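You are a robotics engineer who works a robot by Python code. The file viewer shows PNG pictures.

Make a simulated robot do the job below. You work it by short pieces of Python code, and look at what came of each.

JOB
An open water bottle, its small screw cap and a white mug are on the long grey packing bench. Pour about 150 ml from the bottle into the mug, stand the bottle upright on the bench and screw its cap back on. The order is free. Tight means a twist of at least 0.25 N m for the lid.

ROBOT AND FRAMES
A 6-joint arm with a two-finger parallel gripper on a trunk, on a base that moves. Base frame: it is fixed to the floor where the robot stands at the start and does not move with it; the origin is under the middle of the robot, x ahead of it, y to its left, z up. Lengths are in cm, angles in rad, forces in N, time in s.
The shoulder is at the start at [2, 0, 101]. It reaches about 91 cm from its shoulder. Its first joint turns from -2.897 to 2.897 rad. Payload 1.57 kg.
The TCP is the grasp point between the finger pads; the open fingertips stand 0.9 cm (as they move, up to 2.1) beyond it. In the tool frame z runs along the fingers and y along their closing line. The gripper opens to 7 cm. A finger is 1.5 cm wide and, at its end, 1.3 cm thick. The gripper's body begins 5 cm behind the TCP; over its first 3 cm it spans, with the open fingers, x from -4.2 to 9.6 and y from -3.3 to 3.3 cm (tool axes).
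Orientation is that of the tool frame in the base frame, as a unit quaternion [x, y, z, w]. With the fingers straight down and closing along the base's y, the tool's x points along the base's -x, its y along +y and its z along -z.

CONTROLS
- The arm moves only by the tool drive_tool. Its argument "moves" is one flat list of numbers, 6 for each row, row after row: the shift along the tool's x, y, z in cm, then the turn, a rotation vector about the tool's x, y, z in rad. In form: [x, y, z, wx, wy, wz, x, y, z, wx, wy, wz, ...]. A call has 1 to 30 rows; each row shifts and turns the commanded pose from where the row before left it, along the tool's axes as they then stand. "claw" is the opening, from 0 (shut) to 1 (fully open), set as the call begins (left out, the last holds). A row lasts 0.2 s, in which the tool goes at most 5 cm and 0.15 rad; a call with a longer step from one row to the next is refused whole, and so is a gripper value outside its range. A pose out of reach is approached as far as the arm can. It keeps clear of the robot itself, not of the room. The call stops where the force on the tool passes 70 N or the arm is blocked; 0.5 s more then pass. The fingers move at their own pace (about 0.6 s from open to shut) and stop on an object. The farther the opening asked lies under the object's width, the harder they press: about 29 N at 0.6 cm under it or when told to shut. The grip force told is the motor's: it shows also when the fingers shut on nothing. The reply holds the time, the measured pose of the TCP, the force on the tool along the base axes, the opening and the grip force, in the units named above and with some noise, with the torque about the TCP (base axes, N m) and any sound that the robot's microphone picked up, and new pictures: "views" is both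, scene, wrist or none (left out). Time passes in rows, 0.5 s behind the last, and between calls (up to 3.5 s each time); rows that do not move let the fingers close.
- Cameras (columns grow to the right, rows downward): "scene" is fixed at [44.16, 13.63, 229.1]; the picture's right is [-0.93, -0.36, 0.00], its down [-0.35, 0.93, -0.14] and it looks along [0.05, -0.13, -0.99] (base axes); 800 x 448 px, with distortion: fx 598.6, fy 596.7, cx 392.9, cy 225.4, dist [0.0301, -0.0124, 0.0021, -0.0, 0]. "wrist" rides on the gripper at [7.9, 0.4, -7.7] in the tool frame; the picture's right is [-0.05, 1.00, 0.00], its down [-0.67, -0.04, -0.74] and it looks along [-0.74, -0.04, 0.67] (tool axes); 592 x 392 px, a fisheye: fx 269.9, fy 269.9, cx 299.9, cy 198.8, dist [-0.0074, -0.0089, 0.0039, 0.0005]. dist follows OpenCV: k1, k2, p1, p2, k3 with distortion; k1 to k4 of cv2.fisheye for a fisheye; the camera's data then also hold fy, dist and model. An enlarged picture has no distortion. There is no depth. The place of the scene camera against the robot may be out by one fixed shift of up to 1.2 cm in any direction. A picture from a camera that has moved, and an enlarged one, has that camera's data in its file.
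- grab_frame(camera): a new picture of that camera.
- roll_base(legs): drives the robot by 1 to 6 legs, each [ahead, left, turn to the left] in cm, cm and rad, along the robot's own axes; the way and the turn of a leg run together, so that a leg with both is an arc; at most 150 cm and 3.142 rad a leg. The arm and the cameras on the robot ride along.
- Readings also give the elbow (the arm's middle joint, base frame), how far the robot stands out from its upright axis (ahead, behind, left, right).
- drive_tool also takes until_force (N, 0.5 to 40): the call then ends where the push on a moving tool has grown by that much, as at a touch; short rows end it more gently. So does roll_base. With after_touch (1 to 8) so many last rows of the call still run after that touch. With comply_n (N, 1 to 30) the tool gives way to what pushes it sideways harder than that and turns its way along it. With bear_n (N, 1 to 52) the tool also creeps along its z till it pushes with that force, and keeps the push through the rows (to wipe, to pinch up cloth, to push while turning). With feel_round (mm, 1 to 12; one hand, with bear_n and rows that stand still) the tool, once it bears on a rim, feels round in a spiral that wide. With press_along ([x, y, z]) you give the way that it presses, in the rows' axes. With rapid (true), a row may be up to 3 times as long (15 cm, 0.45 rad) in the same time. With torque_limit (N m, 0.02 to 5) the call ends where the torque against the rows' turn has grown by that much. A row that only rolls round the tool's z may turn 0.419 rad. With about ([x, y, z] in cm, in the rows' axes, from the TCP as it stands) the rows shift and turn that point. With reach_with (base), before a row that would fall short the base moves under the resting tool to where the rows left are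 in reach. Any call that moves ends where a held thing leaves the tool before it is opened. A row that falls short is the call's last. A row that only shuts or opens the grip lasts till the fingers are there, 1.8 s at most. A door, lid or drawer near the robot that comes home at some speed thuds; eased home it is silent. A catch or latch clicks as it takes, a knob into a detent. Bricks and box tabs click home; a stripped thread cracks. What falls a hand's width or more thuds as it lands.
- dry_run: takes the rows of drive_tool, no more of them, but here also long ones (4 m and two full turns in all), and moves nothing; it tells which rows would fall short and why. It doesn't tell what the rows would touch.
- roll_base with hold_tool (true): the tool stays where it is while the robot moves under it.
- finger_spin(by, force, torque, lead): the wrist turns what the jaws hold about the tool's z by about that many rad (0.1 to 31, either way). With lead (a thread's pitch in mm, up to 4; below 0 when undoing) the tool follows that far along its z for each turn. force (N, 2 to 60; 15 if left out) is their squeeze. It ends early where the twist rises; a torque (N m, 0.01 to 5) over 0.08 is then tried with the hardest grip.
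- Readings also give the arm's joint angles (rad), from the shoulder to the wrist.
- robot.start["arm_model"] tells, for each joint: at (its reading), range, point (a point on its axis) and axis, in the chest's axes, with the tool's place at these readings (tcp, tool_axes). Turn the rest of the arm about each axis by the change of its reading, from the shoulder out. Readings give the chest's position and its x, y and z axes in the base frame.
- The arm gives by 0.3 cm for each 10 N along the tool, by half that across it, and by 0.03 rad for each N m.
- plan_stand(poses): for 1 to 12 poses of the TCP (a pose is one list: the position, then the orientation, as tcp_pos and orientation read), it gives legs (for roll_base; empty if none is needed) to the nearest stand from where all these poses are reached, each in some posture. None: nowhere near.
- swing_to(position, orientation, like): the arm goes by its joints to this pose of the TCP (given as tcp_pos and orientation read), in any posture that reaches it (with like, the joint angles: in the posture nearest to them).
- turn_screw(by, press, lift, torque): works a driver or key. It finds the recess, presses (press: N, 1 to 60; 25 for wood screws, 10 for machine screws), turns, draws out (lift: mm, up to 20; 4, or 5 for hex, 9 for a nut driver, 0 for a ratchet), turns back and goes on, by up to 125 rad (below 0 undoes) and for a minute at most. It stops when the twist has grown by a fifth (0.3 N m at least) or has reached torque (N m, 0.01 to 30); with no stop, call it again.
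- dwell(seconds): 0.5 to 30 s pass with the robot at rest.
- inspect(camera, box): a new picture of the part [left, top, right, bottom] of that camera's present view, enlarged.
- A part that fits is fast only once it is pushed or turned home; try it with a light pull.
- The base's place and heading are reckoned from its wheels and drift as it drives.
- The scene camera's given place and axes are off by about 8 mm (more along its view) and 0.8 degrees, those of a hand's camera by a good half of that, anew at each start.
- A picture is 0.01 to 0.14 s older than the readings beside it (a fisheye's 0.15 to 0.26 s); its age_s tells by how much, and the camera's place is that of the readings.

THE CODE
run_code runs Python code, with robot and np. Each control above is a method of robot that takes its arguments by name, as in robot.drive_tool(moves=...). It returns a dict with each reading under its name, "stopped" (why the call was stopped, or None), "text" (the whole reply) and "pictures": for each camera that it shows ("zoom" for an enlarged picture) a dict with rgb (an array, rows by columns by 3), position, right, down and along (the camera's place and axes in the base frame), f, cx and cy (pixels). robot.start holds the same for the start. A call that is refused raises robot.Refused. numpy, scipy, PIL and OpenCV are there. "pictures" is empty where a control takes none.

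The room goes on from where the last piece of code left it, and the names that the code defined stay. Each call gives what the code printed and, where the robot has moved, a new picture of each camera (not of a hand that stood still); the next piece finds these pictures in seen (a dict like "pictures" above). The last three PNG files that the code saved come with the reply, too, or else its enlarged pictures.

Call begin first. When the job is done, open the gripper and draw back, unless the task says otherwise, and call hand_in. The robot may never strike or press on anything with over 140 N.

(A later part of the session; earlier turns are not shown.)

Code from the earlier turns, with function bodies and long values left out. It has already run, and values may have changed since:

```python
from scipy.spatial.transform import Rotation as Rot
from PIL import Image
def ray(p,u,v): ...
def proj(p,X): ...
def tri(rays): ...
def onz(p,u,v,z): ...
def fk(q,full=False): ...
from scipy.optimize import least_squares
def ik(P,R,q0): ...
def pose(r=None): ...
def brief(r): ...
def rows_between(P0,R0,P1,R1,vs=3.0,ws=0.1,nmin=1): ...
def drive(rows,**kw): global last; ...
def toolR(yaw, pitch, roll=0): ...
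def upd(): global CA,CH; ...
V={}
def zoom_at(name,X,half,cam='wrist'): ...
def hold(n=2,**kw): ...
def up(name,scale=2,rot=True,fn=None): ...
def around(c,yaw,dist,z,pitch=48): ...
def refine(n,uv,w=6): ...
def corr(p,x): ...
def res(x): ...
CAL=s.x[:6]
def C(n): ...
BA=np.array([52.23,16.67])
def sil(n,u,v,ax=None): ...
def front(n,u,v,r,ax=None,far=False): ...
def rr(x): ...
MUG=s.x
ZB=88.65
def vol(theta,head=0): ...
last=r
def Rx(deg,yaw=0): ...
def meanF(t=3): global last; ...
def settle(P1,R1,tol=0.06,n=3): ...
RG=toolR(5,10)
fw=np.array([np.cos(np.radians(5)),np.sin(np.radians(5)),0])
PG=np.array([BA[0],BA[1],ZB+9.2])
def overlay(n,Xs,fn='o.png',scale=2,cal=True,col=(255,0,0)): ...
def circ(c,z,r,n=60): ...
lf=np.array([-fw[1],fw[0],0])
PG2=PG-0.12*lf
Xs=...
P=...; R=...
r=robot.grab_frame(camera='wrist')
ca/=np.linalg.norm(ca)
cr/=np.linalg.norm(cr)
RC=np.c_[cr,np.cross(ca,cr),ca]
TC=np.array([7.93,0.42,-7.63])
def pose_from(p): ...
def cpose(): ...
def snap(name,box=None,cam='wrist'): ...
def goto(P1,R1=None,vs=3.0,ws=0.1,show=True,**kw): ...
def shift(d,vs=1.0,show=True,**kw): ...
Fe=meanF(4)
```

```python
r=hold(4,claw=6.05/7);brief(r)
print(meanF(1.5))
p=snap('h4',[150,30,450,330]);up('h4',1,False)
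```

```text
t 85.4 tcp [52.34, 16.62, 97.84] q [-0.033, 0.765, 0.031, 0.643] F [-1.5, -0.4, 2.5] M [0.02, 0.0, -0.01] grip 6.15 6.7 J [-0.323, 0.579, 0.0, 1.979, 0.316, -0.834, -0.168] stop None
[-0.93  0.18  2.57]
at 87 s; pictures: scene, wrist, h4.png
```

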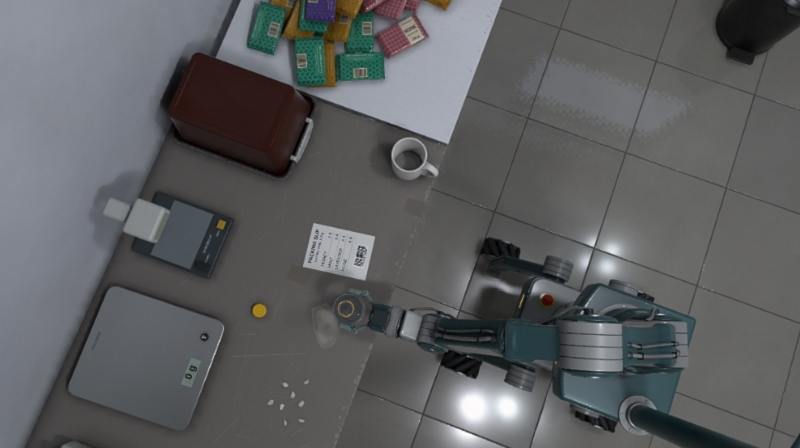

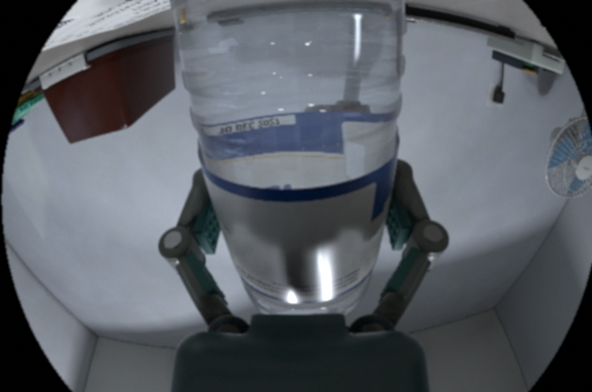

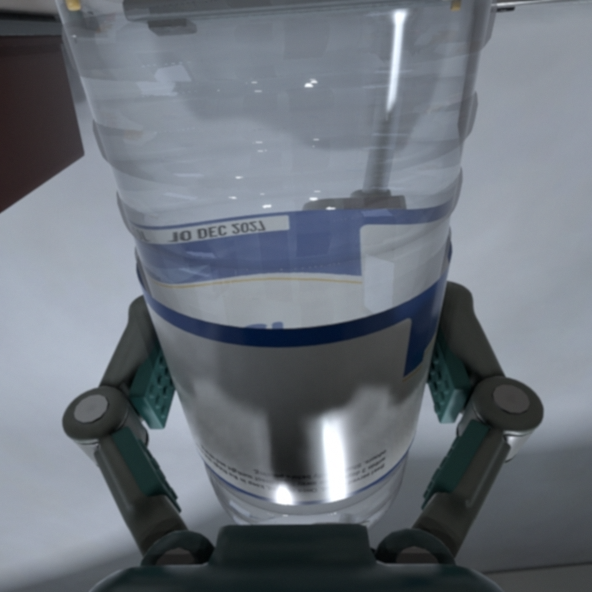

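```python
r=hold(4,claw=5.65/7);brief(r)
Pgr,Rgr=cpose();print(Pgr,Rgr)
snap('h5',[150,30,450,330])
shift([0,0,2.5],vs=0.5)
Wt=meanF(6);print('weight',Wt);brief(last)
snap('h6',[150,30,450,330])
Image.fromarray(np.hstack([V['h5']['rgb'],V['h6']['rgb']])).save('o.png')
```

```text
t 88.1 tcp [52.32, 16.62, 97.85] q [-0.033, 0.766, 0.03, 0.642] F [-1.6, 1.3, 3.3] M [0.01, -0.03, 0.01] grip 6.01 19.2 J [-0.323, 0.579, 0.0, 1.981, 0.318, -0.836, -0.169] stop None
[52.416 16.572 97.743] [[-0.173 -0.088  0.981]
 [-0.011  0.996  0.087]
 [-0.985  0.005 -0.174]]
t 89.5 tcp [52.44, 16.58, 100.37] q [-0.032, 0.766, 0.03, 0.641] F [0.4, -0.1, -5.0] M [0.03, 0.04, 0.02] grip 6.01 19.3 J [-0.323, 0.525, 0.0, 1.976, 0.335, -0.778, -0.195] stop None
weight [-0.09 -0.11 -4.17]
t 95.5 tcp [52.44, 16.57, 100.37] q [-0.033, 0.766, 0.03, 0.642] F [0.1, 0.0, -3.8] M [0.0, 0.02, 0.0] grip 6.01 18.9 J [-0.323, 0.525, 0.0, 1.976, 0.335, -0.778, -0.195] stop None
at 96 s; pictures: scene, wrist, o.png
```

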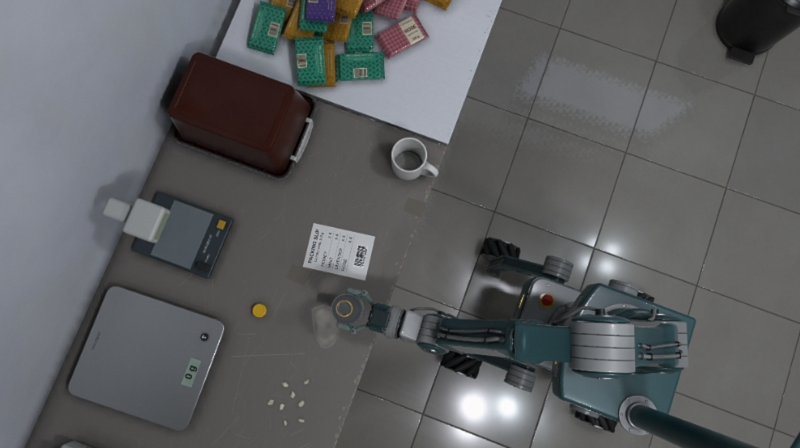

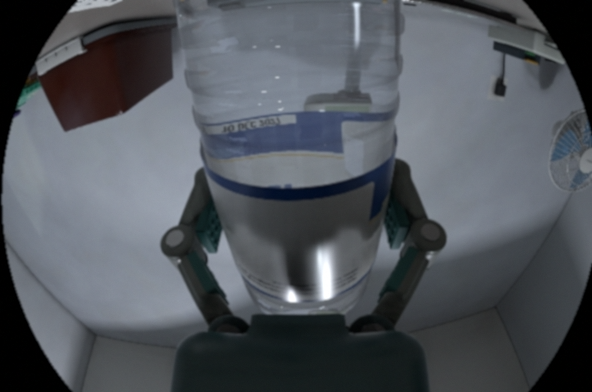

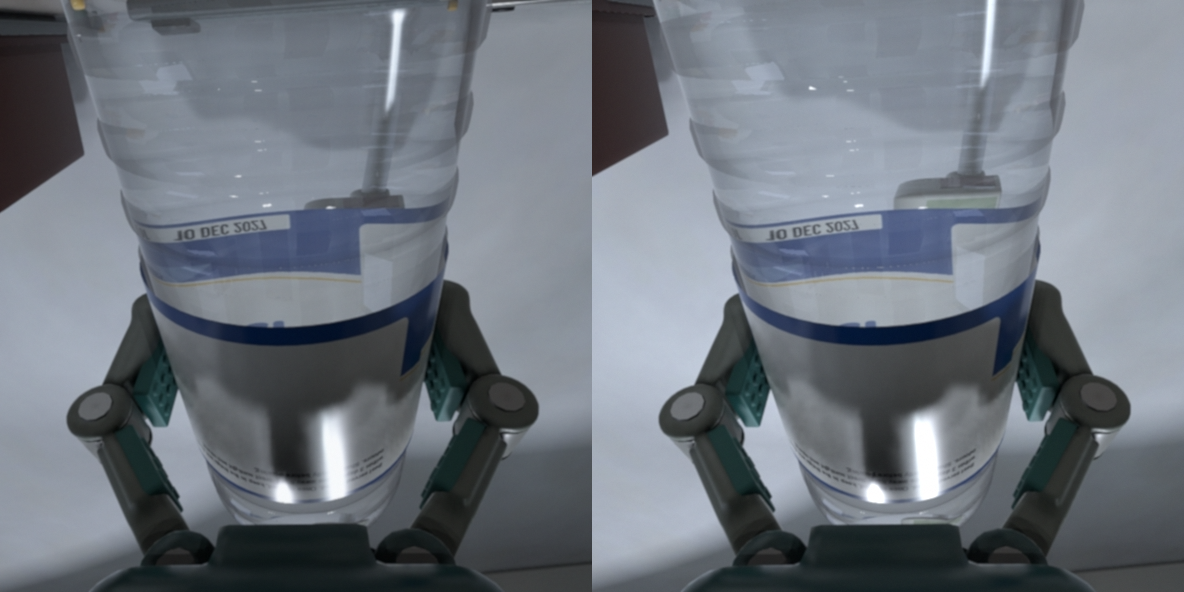

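```python
from scipy.ndimage import map_coordinates,gaussian_filter
def edge_fit(names,x0,camf=C,rng=0.35,sign=-1,fixz=None,mask=None):
    x=np.array(x0,float)
    for it in range(3):
        pts={}
        for n in names:
            p=camf(n);g=gaussian_filter(p['rgb'].astype(float).mean(2),1.0);L=[]
            for th in np.linspace(0,2*np.pi,72,endpoint=False):
                rs=x[3]+np.linspace(-rng,rng,41)
                uv=proj(p,np.c_[x[0]+rs*np.cos(th),x[1]+rs*np.sin(th),np.full(41,x[2])])
                if uv.min()<3 or uv[:,0].max()>g.shape[1]-3 or uv[:,1].max()>g.shape[0]-3:continue
                v=map_coordinates(g,[uv[:,1],uv[:,0]],order=1);d=np.gradient(v)*sign;k=np.argmax(d)
                if 1<k<39 and d[k]>0.8:L.append(uv[k])
            pts[n]=L
        def f(x):
            return np.array([np.hypot(*(onz(camf(n),*uv,x[2] if fixz is None else fixz)[:2]-x[:2]))-x[3] for n in names for uv in pts[n]])
        s=least_squares(f,x,loss='soft_l1',f_scale=0.04);x=s.x
    return x,np.median(abs(s.fun)),len(s.fun)
MUG,e,n=edge_fit(['e3m','e1m','f1m'],MUG);print(MUG,e,n)
ims=[]
for n in ['e3m','e1m','f1m']:
    overlay(n,np.vstack([circ(MUG,MUG[2],MUG[3]),circ(MUG,ZB,MUG[3]-.2)]),scale=1);ims.append(np.array(Image.open('o.png')))
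Image.fromarray(np.hstack(ims)).save('o.png')
p=snap('s1',[290,205,390,295],'scene');up('s1',1,False)
p=snap('s2',[370,120,460,200],'scene');up('s2',1,False)
```

```text
[ 52.172 -19.875  98.243   3.975] 0.049711965407055914 153
at 96 s; pictures: o.png, s1.png, s2.png
```

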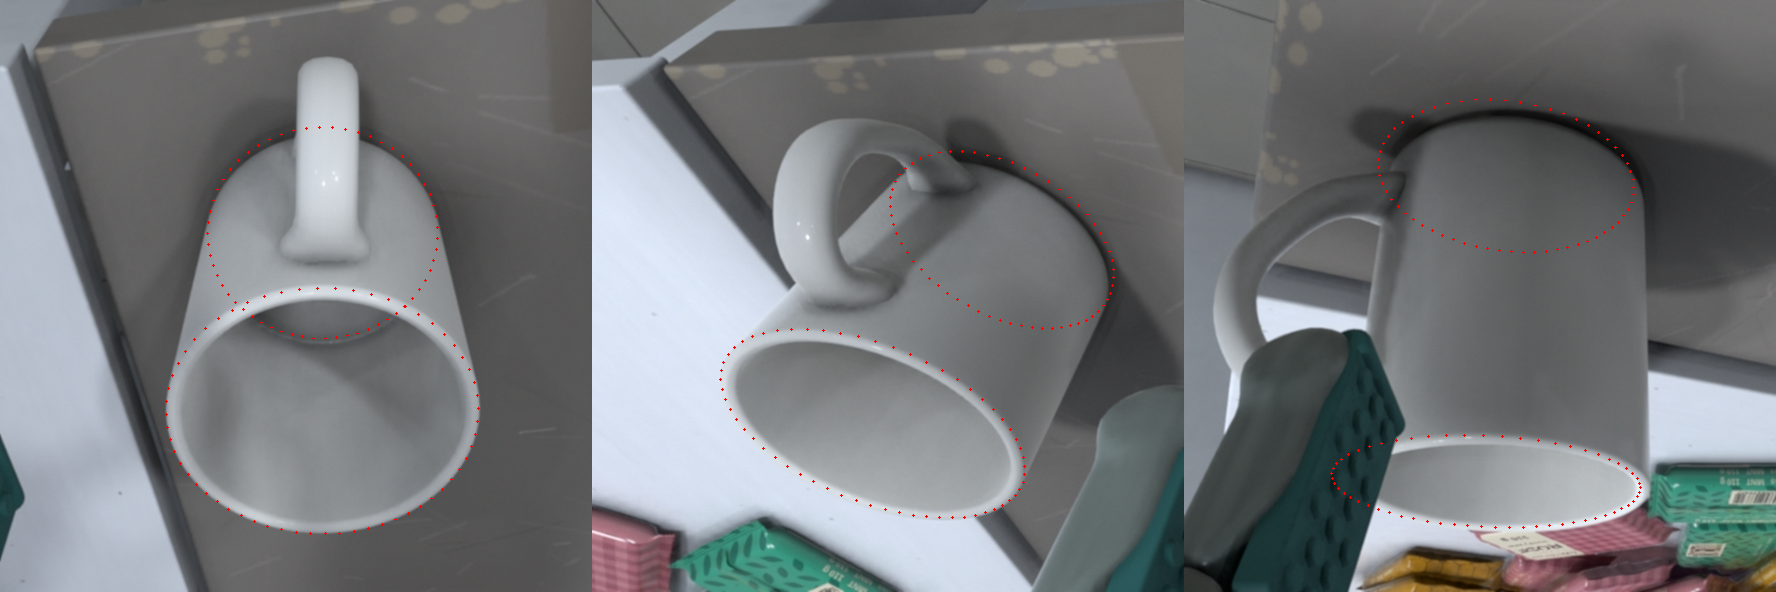

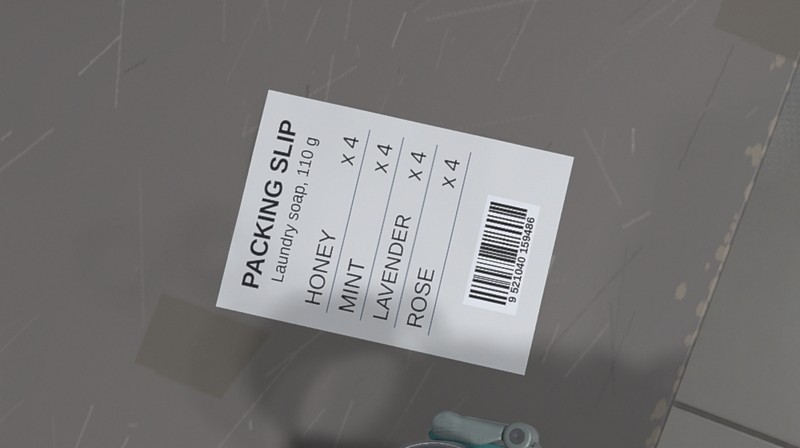

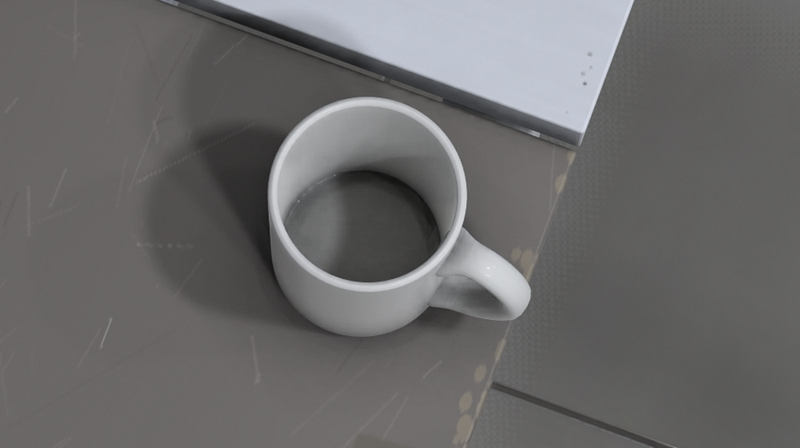

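```python
SP=[[53.421,-1.023,88.673],[51.909,9.406,88.65],[66.493,11.446,88.7],[67.968,1.046,88.7]]
so=[('s1',SP[0],(574,156.5)),('s1',SP[1],(525,374.5)),('s1',SP[2],(216,306)),('s1',SP[3],(268.5,89.5)),('s2',[52.2,-19.88,98.25],(367.5,194))]
def scorr(p,x):
    q=dict(p);dR=Rot.from_rotvec(x[3:6]).as_matrix();q['position']=np.array(p['position'])+x[:3]
    for k in('right','down','along'):q[k]=dR@np.array(p[k])
    return q
def f(x):
    o=[]
    for n,X,uv in so:
        oo,d=ray(scorr(V[n],x),*uv);o+=list(np.cross(np.array(X)-oo,d)/.08)
    return np.r_[o,x[:3]/1.0,x[3:]/.014]
s=least_squares(f,np.zeros(6));SC=s.x;print(SC,np.abs(s.fun[:-6]).max()*.08)
def C(n):
    p=V[n]
    return scorr(p,SC) if p['position'][2]>200 else corr(p,CAL)
MUG=np.array([52.2,-19.88,98.3,4.0])
Rg0=toolR(5,10)
m_t=Rg0.T@np.array([-0.2,0.0,12.15]);ax_t=Rg0.T@np.array([0,0,1.])
def pour_pose(th,lip):
    R=Rx(th)@toolR(0,10);t=np.radians(th)
    M=np.array(lip)+1.08*np.array([0,np.cos(t),np.sin(t)])
    return M-R@m_t,R
oh=[0,.5,13.85,18.7,19.6,19.61,20.3,20.31,21.3];orr=[2.9,3.25,3.25,1.35,1.35,1.7,1.7,1.35,1.3]
def clear(P,R):
    a=R@ax_t;M=P+R@m_t;e1=np.cross(a,[1,0,0]);e1/=np.linalg.norm(e1);e2=np.cross(a,e1)
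    h=np.linspace(0,21.3,107);r=np.interp(h,oh,orr);ph=np.linspace(0,2*np.pi,36)
    X=(M+(h-21.3)[:,None,None]*a+r[:,None,None]*(np.cos(ph)[None,:,None]*e1+np.sin(ph)[None,:,None]*e2)).reshape(-1,3)
    G=np.array([P+R@np.array(g) for g in [(x,y,z) for x in(-1,1) for y in(-6,6) for z in(2,-3)]+[(x,y,z) for x in(-4.3,4.3) for y in(-4,4) for z in(-5,-13)]+[(10.5,y,z) for y in(-2.5,2.5) for z in(-6.5,-10)]])
    def dm(X):
        dr=np.maximum(np.hypot(X[:,0]-MUG[0],X[:,1]-MUG[1])-4.0,0);dz=np.maximum(X[:,2]-MUG[2],0);return np.hypot(dr,dz).min()
    return np.round([dm(X),X[:,2].min()-ZB,dm(G),G[:,2].min()-ZB],2)
LIP=np.array([52.2,-18.9,100.35])
def lip_at(th):
    t=np.radians(th)
    return np.array([LIP[0],LIP[1],max(LIP[2],ZB+3.0+21.3*np.cos(t)+(3.24-1.08)*np.sin(t))])
q=last['joint angles']
for th in (30,40,50,55,60,65,70,74,78,82,86,90):
    P,R=pour_pose(th,lip_at(th));q,e=ik(P,R,q);print(th,lip_at(th),P,clear(P,R),q,round(e,3))
```

```text
[ 0.226 -0.144 -1.201 -0.003  0.005 -0.006] 0.04965570521024176
30 [ 52.2   -18.9   111.176] [ 52.399 -11.905 101.185] [1.67 3.18 0.   3.31] [ 0.304  0.519  0.     1.986 -0.525 -0.844  0.837] 0.0
40 [ 52.2   -18.9   109.355] [ 52.399 -10.276 100.731] [2.64 3.23 0.79 3.42] [ 0.279  0.529  0.     1.999 -0.509 -0.881  0.993] 0.0
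50 [ 52.2   -18.9   106.996] [ 52.399  -8.91  100.   ] [2.57 3.27 2.5  3.51] [ 0.259  0.549  0.     2.009 -0.492 -0.929  1.145] 0.0
55 [ 52.2   -18.9   105.637] [52.399 -8.338 99.538] [2.26 3.29 2.6  3.56] [ 0.25   0.563  0.     2.013 -0.483 -0.956  1.22 ] 0.0
60 [ 52.2   -18.9   104.171] [52.399 -7.847 99.016] [2.02 3.26 2.88 3.59] [ 0.243  0.578  0.     2.016 -0.474 -0.985  1.295] 0.0
65 [ 52.2   -18.9   102.609] [52.399 -7.439 98.438] [1.5  3.23 3.3  3.63] [ 0.237  0.596  0.     2.018 -0.466 -1.016  1.369] 0.0
70 [ 52.2   -18.9   100.965] [52.399 -7.119 97.808] [0.71 3.2  3.7  3.06] [ 0.233  0.616  0.     2.019 -0.458 -1.048  1.444] 0.0
74 [ 52.2  -18.9  100.35] [52.399 -6.928 98.022] [0.5  3.92 4.   3.24] [ 0.23   0.616  0.     2.02  -0.456 -1.06   1.511] 0.0
78 [ 52.2  -18.9  100.35] [52.399 -6.795 98.863] [0.76 5.29 4.28 4.07] [ 0.228  0.601  0.     2.021 -0.458 -1.06   1.586] 0.0
82 [ 52.2  -18.9  100.35] [52.399 -6.72  99.711] [1.01 6.68 4.53 4.93] [ 0.228  0.587  0.     2.022 -0.46  -1.06   1.661] 0.0
86 [ 52.2  -18.9  100.35] [ 52.399  -6.705 100.562] [1.26 8.1  4.76 5.83] [ 0.228  0.573  0.     2.022 -0.462 -1.06   1.736] 0.0
90 [ 52.2  -18.9  100.35] [ 52.399  -6.75  101.413] [1.44 9.54 4.96 6.76] [ 0.229  0.559  0.     2.022 -0.464 -1.059  1.811] 0.0
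at 96 s; pictures: none, as the robot has not moved
```

```python
LIP=np.array([52.2,-18.9,101.0])
goto([52.4,5,102],toolR(0,10),vs=1.0,ws=.02)
goto([52.4,1,101.5],Rx(50)@toolR(0,10),vs=1.0,ws=.04)
goto(*pour_pose(55,lip_at(55)),vs=.8,ws=.02)
goto(*pour_pose(62,lip_at(62)),vs=.5,ws=.02)
F=meanF(5);print(F,last['moment'])
P,R=cpose();M=P+R@m_t;print('mouth',M,'axis',R@ax_t)
snap('p1',[340,110,460,230],'scene')
a=R@ax_t;e1=np.cross(a,[1,0,0]);e1/=np.linalg.norm(e1);e2=np.cross(a,e1);ph=np.linspace(0,2*np.pi,30)
def ring(c,r):return c+r*(np.cos(ph)[:,None]*e1+np.sin(ph)[:,None]*e2)
overlay('p1',np.vstack([circ(MUG,98.3,4),ring(M,1.25),ring(M-1.35*a,1.6),ring(M-10.3*a,3.24),ring(M-15.15*a,3.24)]))
```

```text
t 98.3 tcp [52.3, 5.04, 102.0] q [-0.003, 0.766, 0.003, 0.643] F [-0.3, -0.2, -3.8] M [0.02, 0.01, 0.01] grip 6.01 18.8 J [-0.106, 0.449, 0.0, 2.053, 0.148, -0.761, -0.089] stop None
t 103.0 tcp [52.25, 0.96, 101.51] q [0.273, 0.694, 0.322, 0.583] F [-0.4, 0.2, -3.4] M [-0.05, -0.01, 0.0] grip 6.01 19.3 J [0.038, 0.48, 0.0, 2.068, -0.213, -0.874, 0.998] stop None
t 106.8 tcp [52.53, -8.37, 99.7] q [0.294, 0.678, 0.357, 0.572] F [0.5, 0.2, -4.0] M [-0.07, 0.02, -0.01] grip 6.01 19.7 J [0.255, 0.559, 0.0, 2.014, -0.494, -0.963, 1.227] stop None
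t 108.6 tcp [52.4, -7.71, 98.86] q [0.333, 0.658, 0.393, 0.549] F [0.3, 0.7, -4.2] M [-0.06, -0.03, 0.01] grip 6.01 19.1 J [0.243, 0.572, 0.0, 2.023, -0.475, -0.988, 1.332] stop None
[-0.01 -0.11 -4.03] [-0.09, -0.01, 0.0]
mouth [ 52.268 -18.332 104.607] axis [ 0.002 -0.884  0.468]
at 114 s; pictures: scene, wrist, o.png
```

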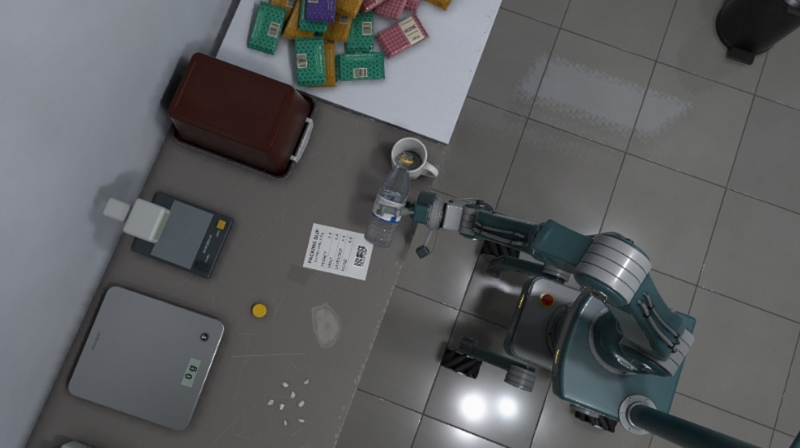

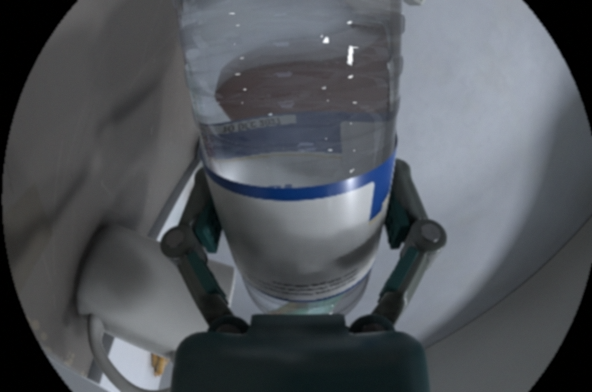

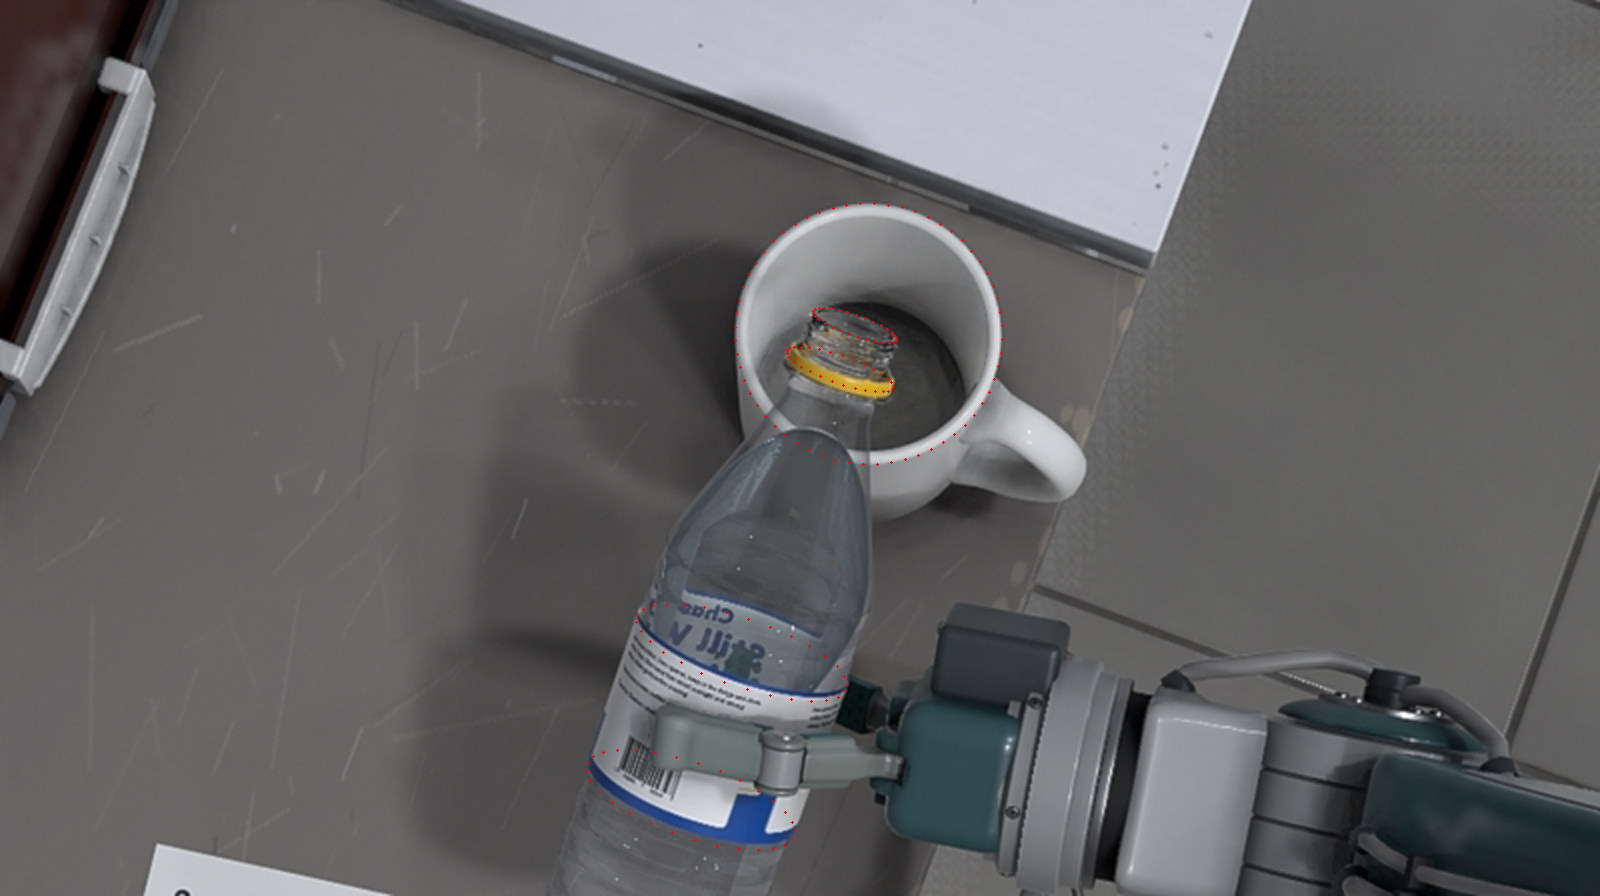

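```python
TH=62
def tilt_rows(th0,th1,step):
    n=max(1,int(np.ceil(abs(th1-th0)/step-1e-6)));ths=np.linspace(th0,th1,n+1);rows=[]
    for a_,b_ in zip(ths[:-1],ths[1:]):
        rows+=rows_between(*pour_pose(a_,lip_at(a_)),*pour_pose(b_,lip_at(b_)),9,9)
    return rows
def tilt(th1,step=1.0,still=0):
    global TH
    r=drive(tilt_rows(TH,th1,step)+[np.zeros(6)]*still);TH=th1;return r
def look(name,box=[370,120,450,200]):
    return snap(name,box,'scene')
r=tilt(70,0.7);brief(r)
base=[meanF(5) for i in range(6)];print(np.array(base),np.mean(base,0))
P,R=cpose();M=P+R@m_t;print('mouth',M,'tilt',np.degrees(np.arccos((R@ax_t)[2])),clear(P,R))
look('p2');up('p2',2,False)
```

```text
t 116.4 tcp [52.35, -7.18, 97.97] q [0.368, 0.627, 0.44, 0.528] F [1.1, 0.4, -4.1] M [-0.04, 0.01, -0.04] grip 6.01 18.9 J [0.236, 0.606, 0.0, 2.026, -0.461, -1.049, 1.445] stop None
[[-0.06 -0.01 -4.09]
 [ 0.1   0.01 -4.09]
 [ 0.03  0.07 -4.06]
 [ 0.   -0.06 -4.02]
 [-0.12 -0.05 -4.16]
 [ 0.05  0.08 -4.13]] [ 0.     0.007 -4.092]
mouth [ 52.176 -18.617 102.086] tilt 69.90033288171884 [0.73 3.28 3.63 3.15]
at 147 s; pictures: scene, wrist, p2.png
```

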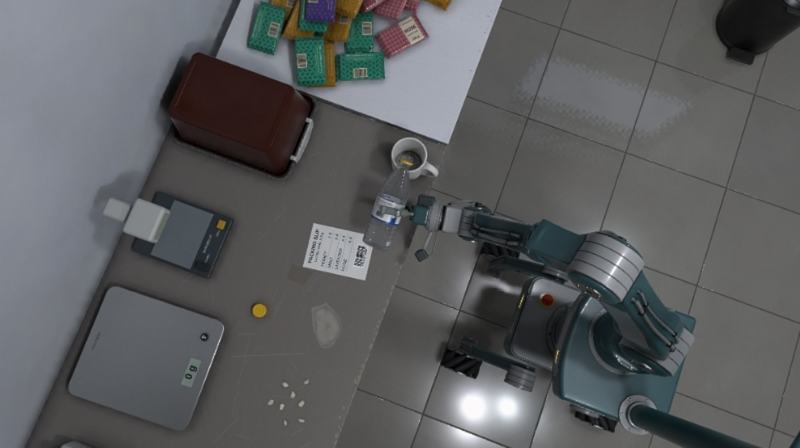

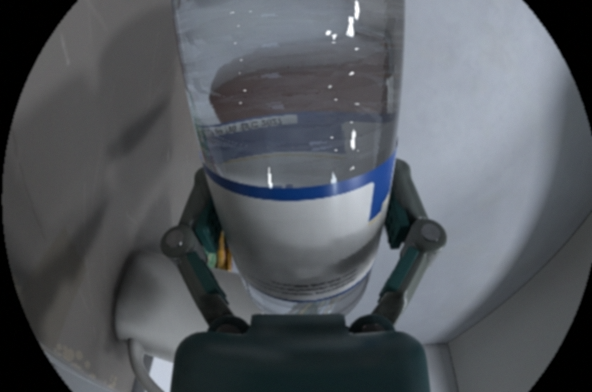

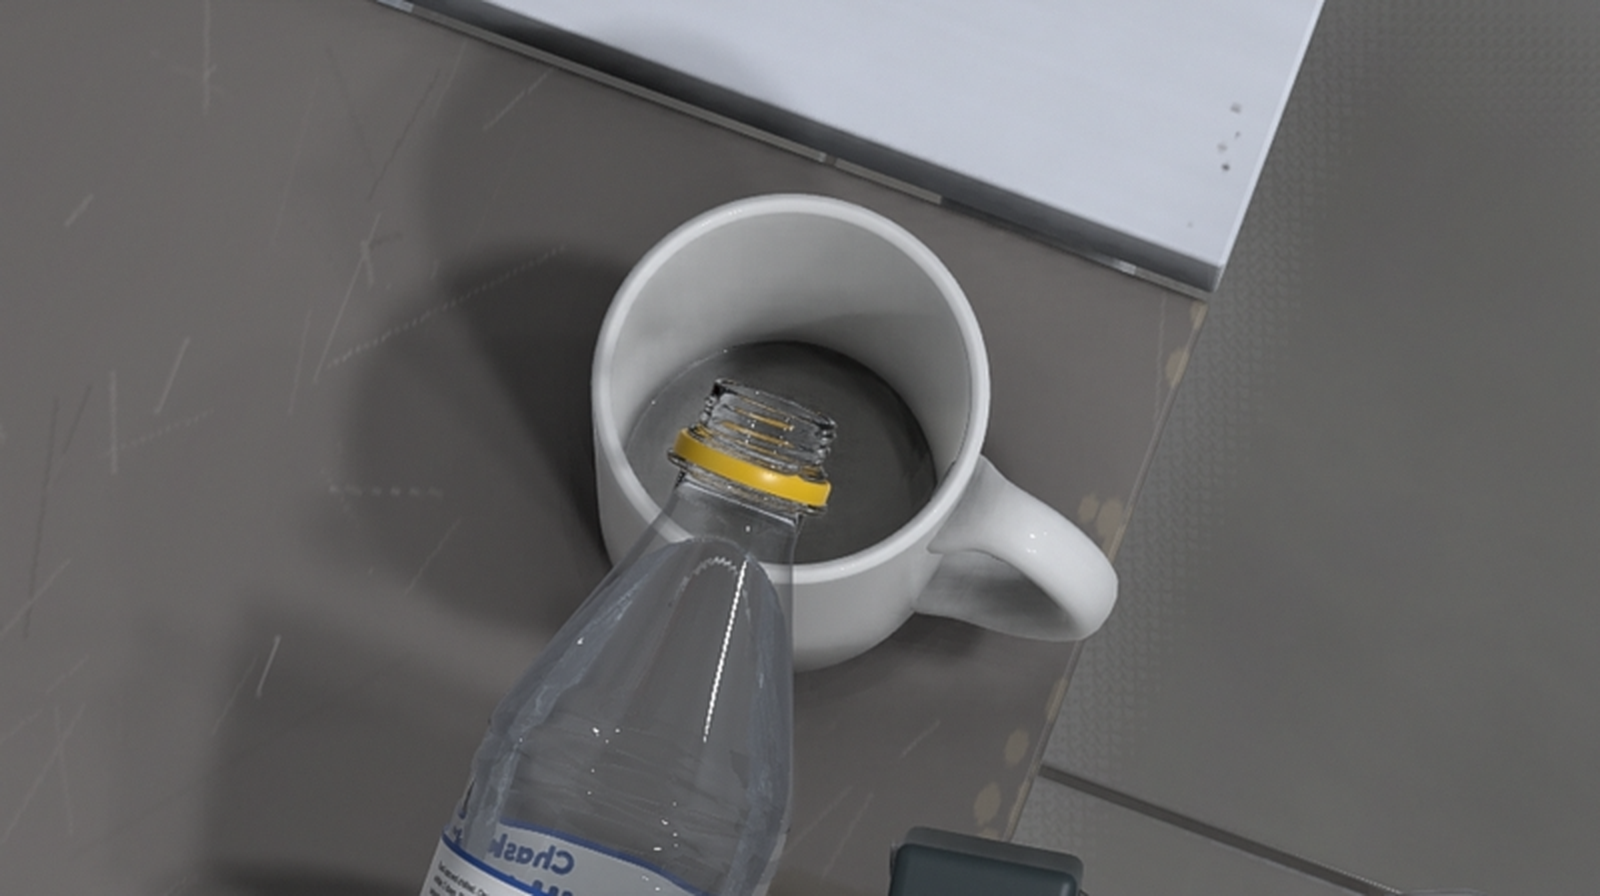

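```python
W0=4.09;log=[]
r=tilt(79,0.8)
ims=[]
for it in range(16):
    if TH<85.5: r=tilt(min(TH+1.0,85.5),0.5,still=4)
    else: r=hold(5,views='none')
    mf=r.get('mean force');ml=(W0+mf[2])/9.81*1000
    log.append((r['time_s'],TH,ml,mf[0],mf[1]));print(log[-1],r['stopped'])
    if it in(2,5):ims.append(look('p3')['rgb'])
    L=np.array(log)
    if len(L)>=3:
        k=np.polyfit(L[-4:,0],L[-4:,2],1);est=np.polyval(k,L[-1,0]+0.6+1.0)
    else: est=ml+20
    if est>138 or ml>135 or r['stopped']:break
r=tilt(70,3.0);brief(r)
after=[meanF(5) for i in range(4)];print(np.array(after));print('poured',(W0+np.mean(after,0)[2])/9.81*1000)
ims.append(look('p4')['rgb'])
Image.fromarray(np.vstack(ims)).save('o.png')
```

```text
(151.0, 80.0, -18.348623853210977, -0.1, 0.21) None
(152.7, 81.0, 3.0581039755351935, 0.12, 0.09) None
(154.3, 82.0, 26.503567787971434, -0.2, -0.03) None
(156.6, 83.0, 63.20081549439344, -0.04, 0.32) None
(158.3, 84.0, 53.00713557594292, -0.28, 0.25) None
(160.0, 85.0, 85.6269113149847, 0.02, -0.13) None
(162.1, 85.5, 122.3241590214067, 0.01, -0.18) None
(163.6, 85.5, 96.8399592252803, 0.13, -0.04) None
(165.1, 85.5, 138.63404689092758, 0.14, 0.07) None
t 167.0 tcp [52.38, -7.11, 98.03] q [0.37, 0.627, 0.439, 0.526] F [0.6, 0.2, -2.5] M [-0.09, 0.01, 0.03] grip 6.01 18.8 J [0.232, 0.602, 0.0, 2.026, -0.459, -1.042, 1.447] stop None
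[[ 0.14  0.02 -2.64]
 [-0.02  0.08 -2.73]
 [ 0.03  0.03 -2.6 ]
 [-0.03 -0.07 -2.66]]
poured 146.02446483180424
at 187 s; pictures: scene, wrist, o.png
```

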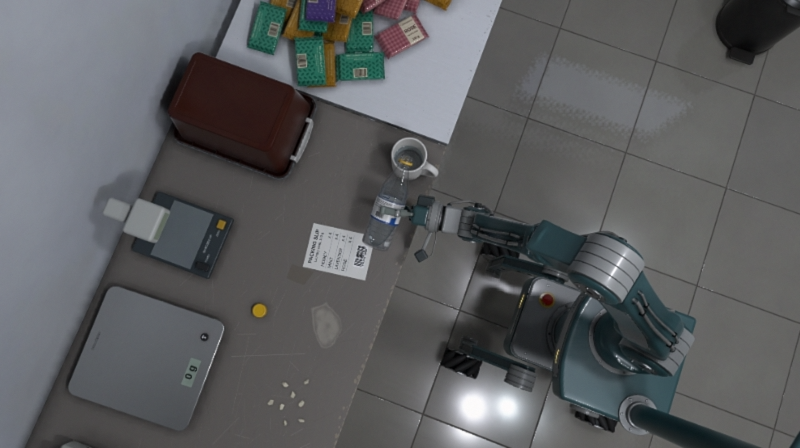

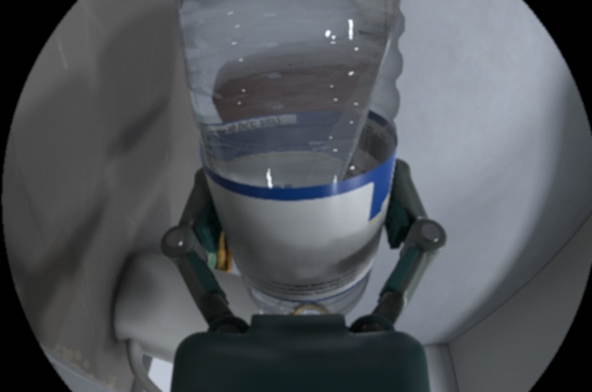

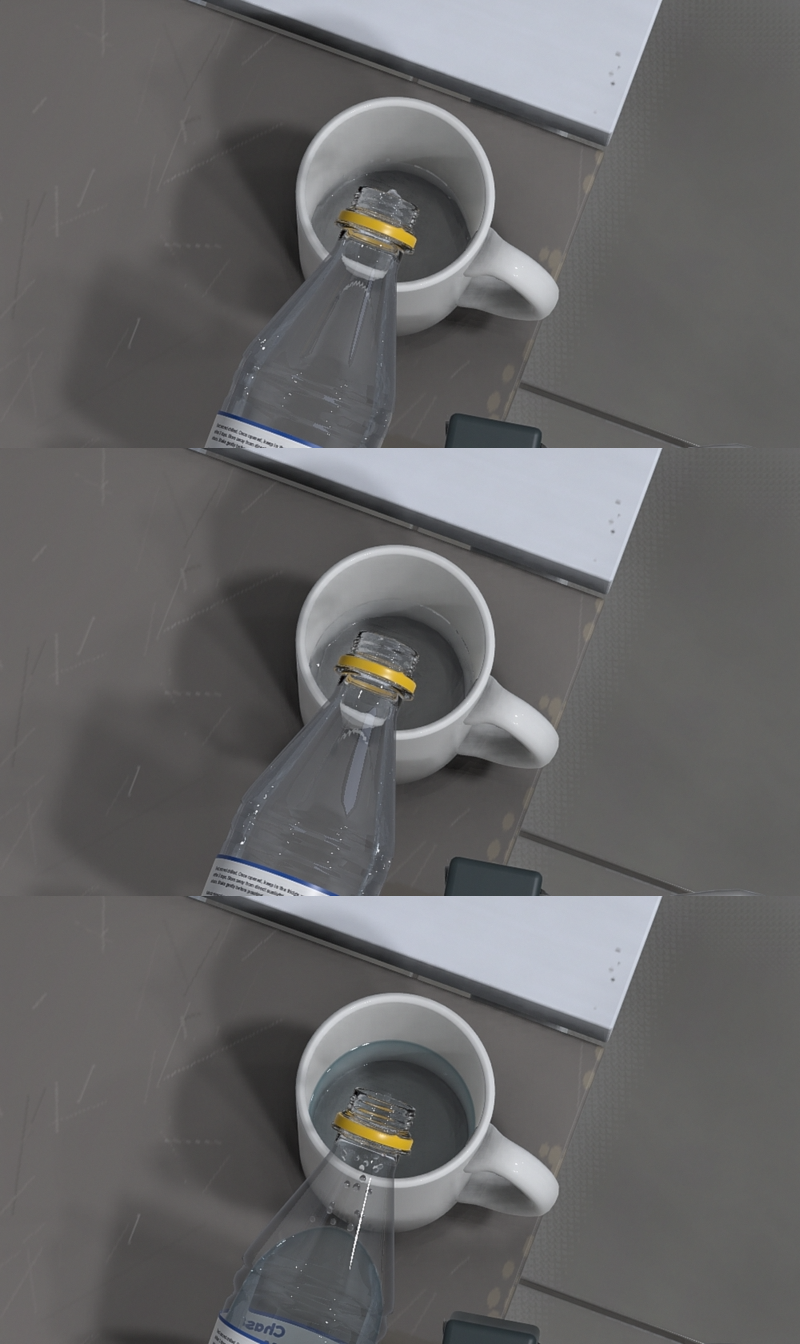

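```python
after+=[meanF(5) for i in range(4)];print('poured',(W0+np.mean(after,0)[2])/9.81*1000)
p=look('p5',[385,132,435,182]);up('p5',2,False)
s=look('p6')
mc=MUG[:2]
print('inner rim',np.hypot(*(onz(C('p4'),395,106,98.2)[:2]-mc)),np.hypot(*(onz(C('p4'),306,192,98.2)[:2]-mc)),np.hypot(*(onz(C('p4'),485,192,98.2)[:2]-mc)))
for r_ in(3.5,3.6):print(r_,'water',front('p4',392,144,r_,mc,True),'bottom',front('s2',362,171,r_,mc,True),front('e3m',322,343,r_,mc,True))
```

```text
poured 142.83893985728844
inner rim 3.618172303972705 3.555672694720174 3.583964229937298
3.5 water [ 53.381 -23.175  92.996] bottom [ 53.332 -23.192  88.719] [ 55.671 -20.329  89.344]
3.6 water [ 53.404 -23.273  92.637] bottom [ 53.355 -23.29   88.349] [ 55.77  -20.342  89.195]
at 207 s; pictures: scene, wrist, p5.png
```

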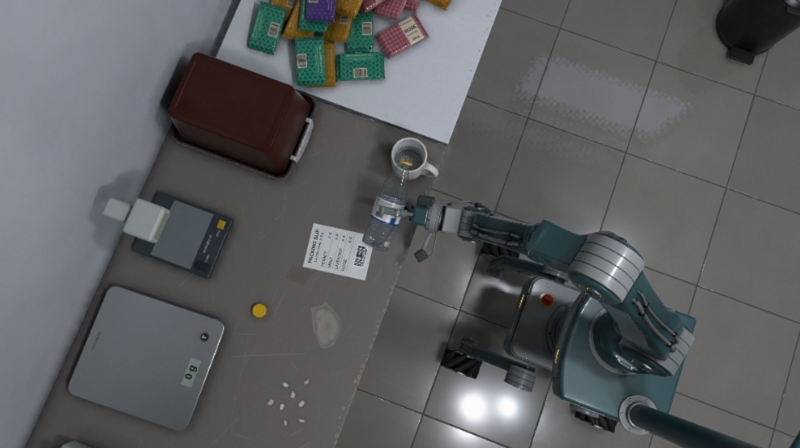

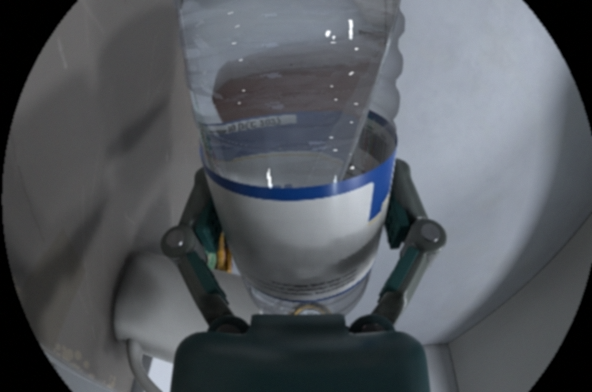

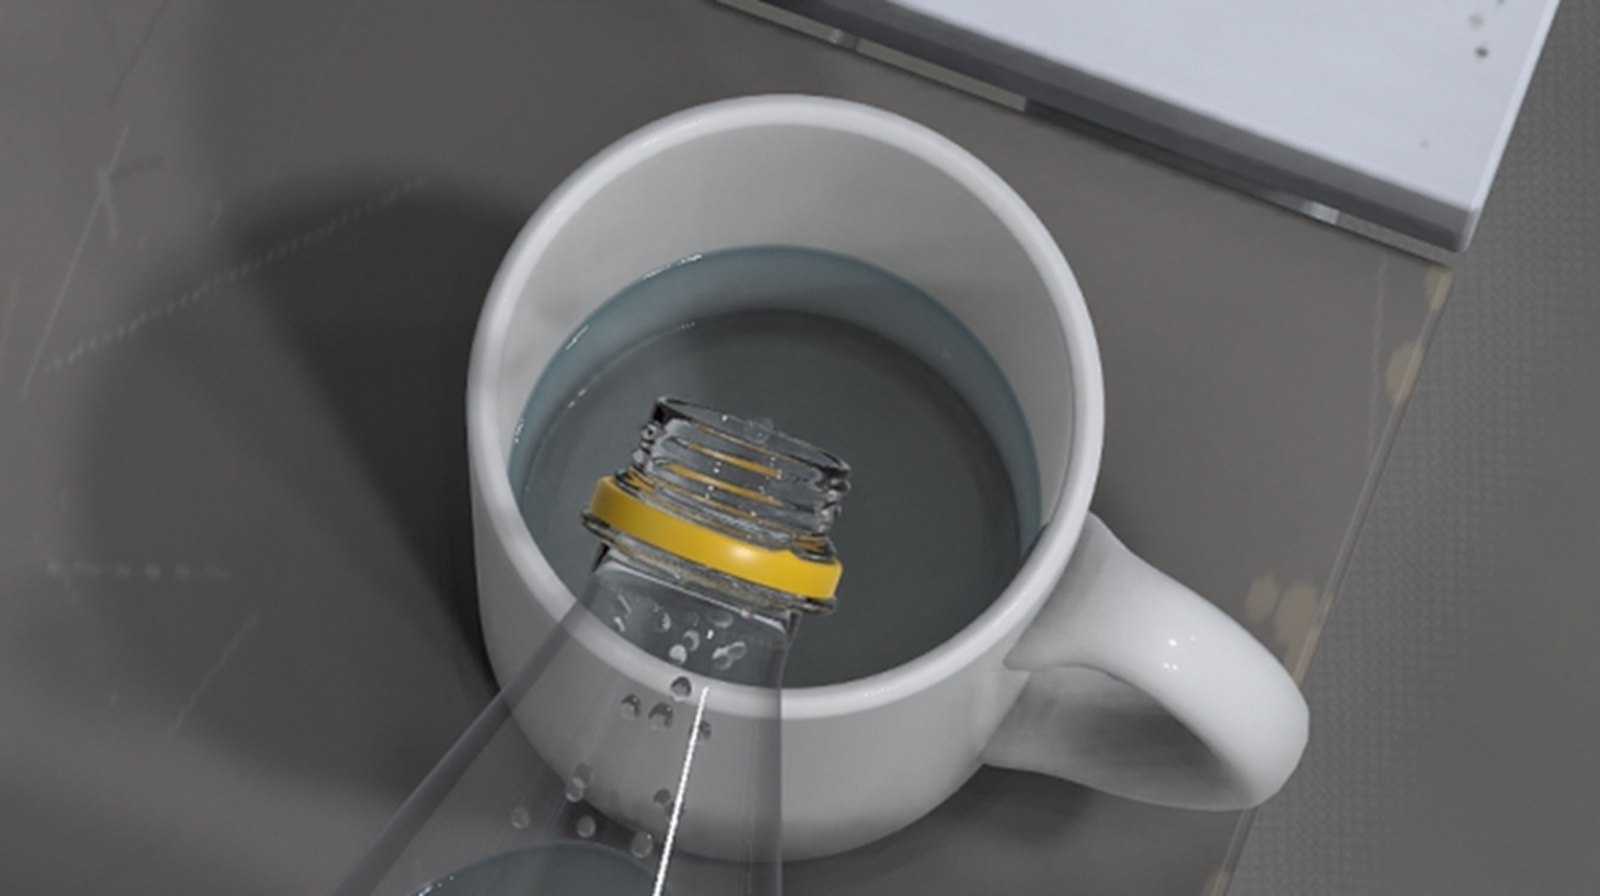

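```python
r=tilt(80,1.0)
r=tilt(85.5,0.8,still=2)
r=tilt(70,3.0);brief(r)
after=[meanF(5) for i in range(8)];print(np.array(after)[:,2]);print('poured',(W0+np.mean(after,0)[2])/9.81*1000)
p=look('p7',[385,132,435,182]);up('p7',2,False)
```

```text
t 213.9 tcp [52.56, -7.12, 97.98] q [0.369, 0.628, 0.439, 0.527] F [0.8, -0.5, -2.0] M [-0.1, 0.01, -0.02] grip 6.01 18.8 J [0.23, 0.606, 0.0, 2.019, -0.457, -1.04, 1.445] stop None
[-2.65 -2.78 -2.78 -2.76 -2.61 -2.78 -2.65 -2.66]
poured 140.80020387359838
at 254 s; pictures: scene, wrist, p7.png
```

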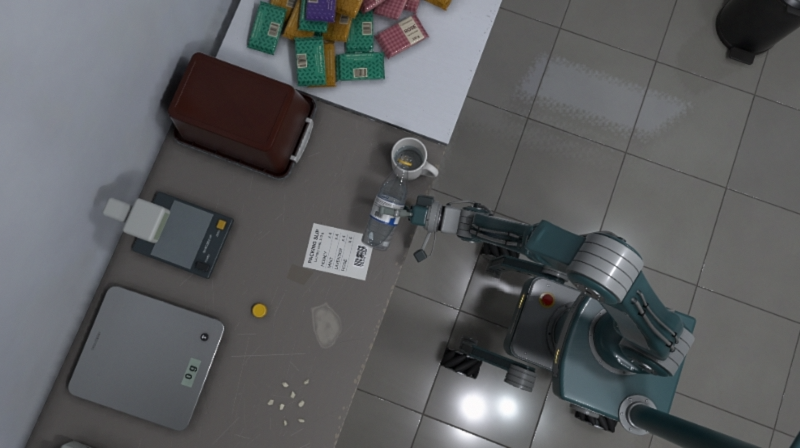

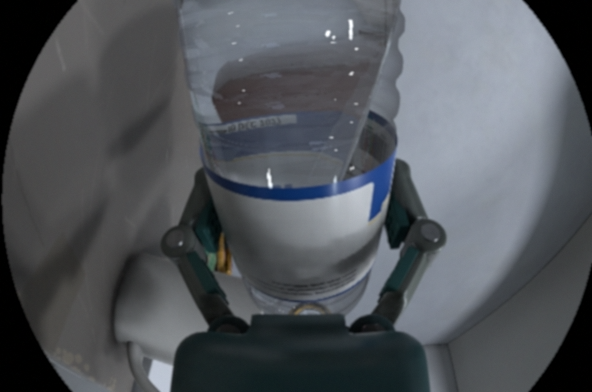

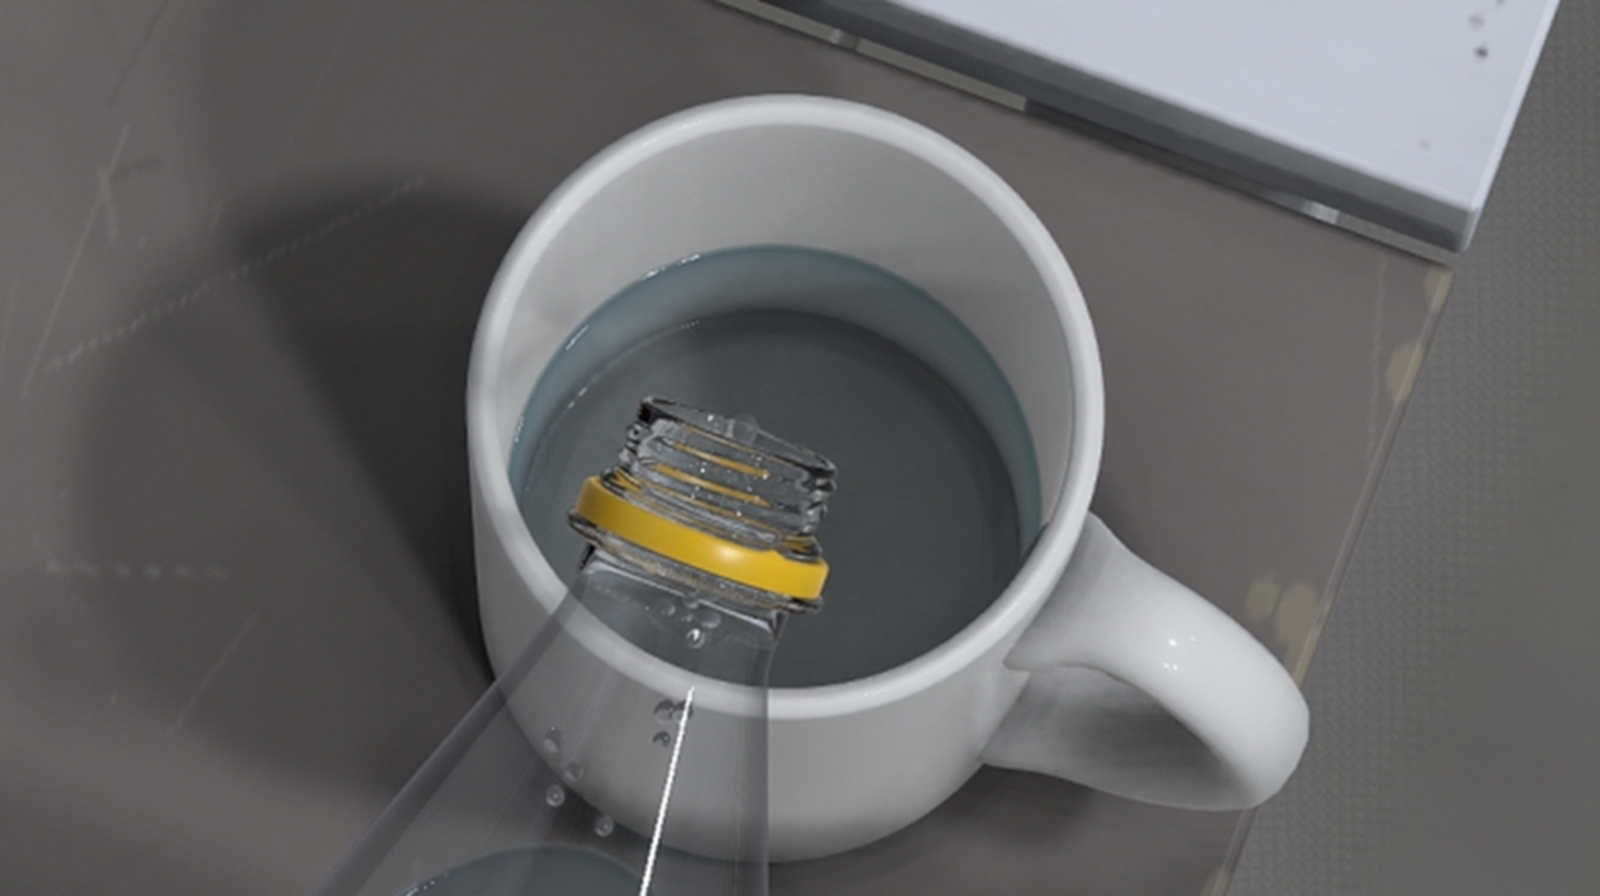

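```python
r=tilt(80,1.0)
r=tilt(86.1,0.8,still=6)
r=tilt(70,3.0);brief(r)
after=[meanF(5) for i in range(8)];print(np.array(after)[:,2]);print('poured',(W0+np.mean(after,0)[2])/9.81*1000)
p=look('p8',[385,132,435,182]);up('p8',2,False)
for n in('p5','p7','p8'):
    g=gaussian_filter(V[n]['rgb'].astype(float)[:,380:395,0].mean(1),1.0);d=np.gradient(g)[105:140];k=np.argmin(d);k=105+k+0.5*(d[k-1]-d[k+1])/(d[k-1]-2*d[k]+d[k+1])
    print(n,k,front(n,387,k,3.57,mc,True))
```

```text
t 262.0 tcp [52.5, -6.95, 98.01] q [0.369, 0.628, 0.438, 0.527] F [-0.2, -0.8, -2.0] M [-0.09, -0.02, -0.02] grip 6.01 18.6 J [0.229, 0.604, 0.0, 2.025, -0.454, -1.04, 1.445] stop None
[-2.53 -2.73 -2.62 -2.68 -2.66 -2.62 -2.7  -2.5 ]
poured 148.82772680937816
p5 122.2136223638615 [ 53.405 -23.24   92.804]
p7 121.97183866403242 [ 53.406 -23.24   92.827]
p8 119.39477631940939 [ 53.413 -23.238  93.074]
at 302 s; pictures: scene, wrist, p8.png
```

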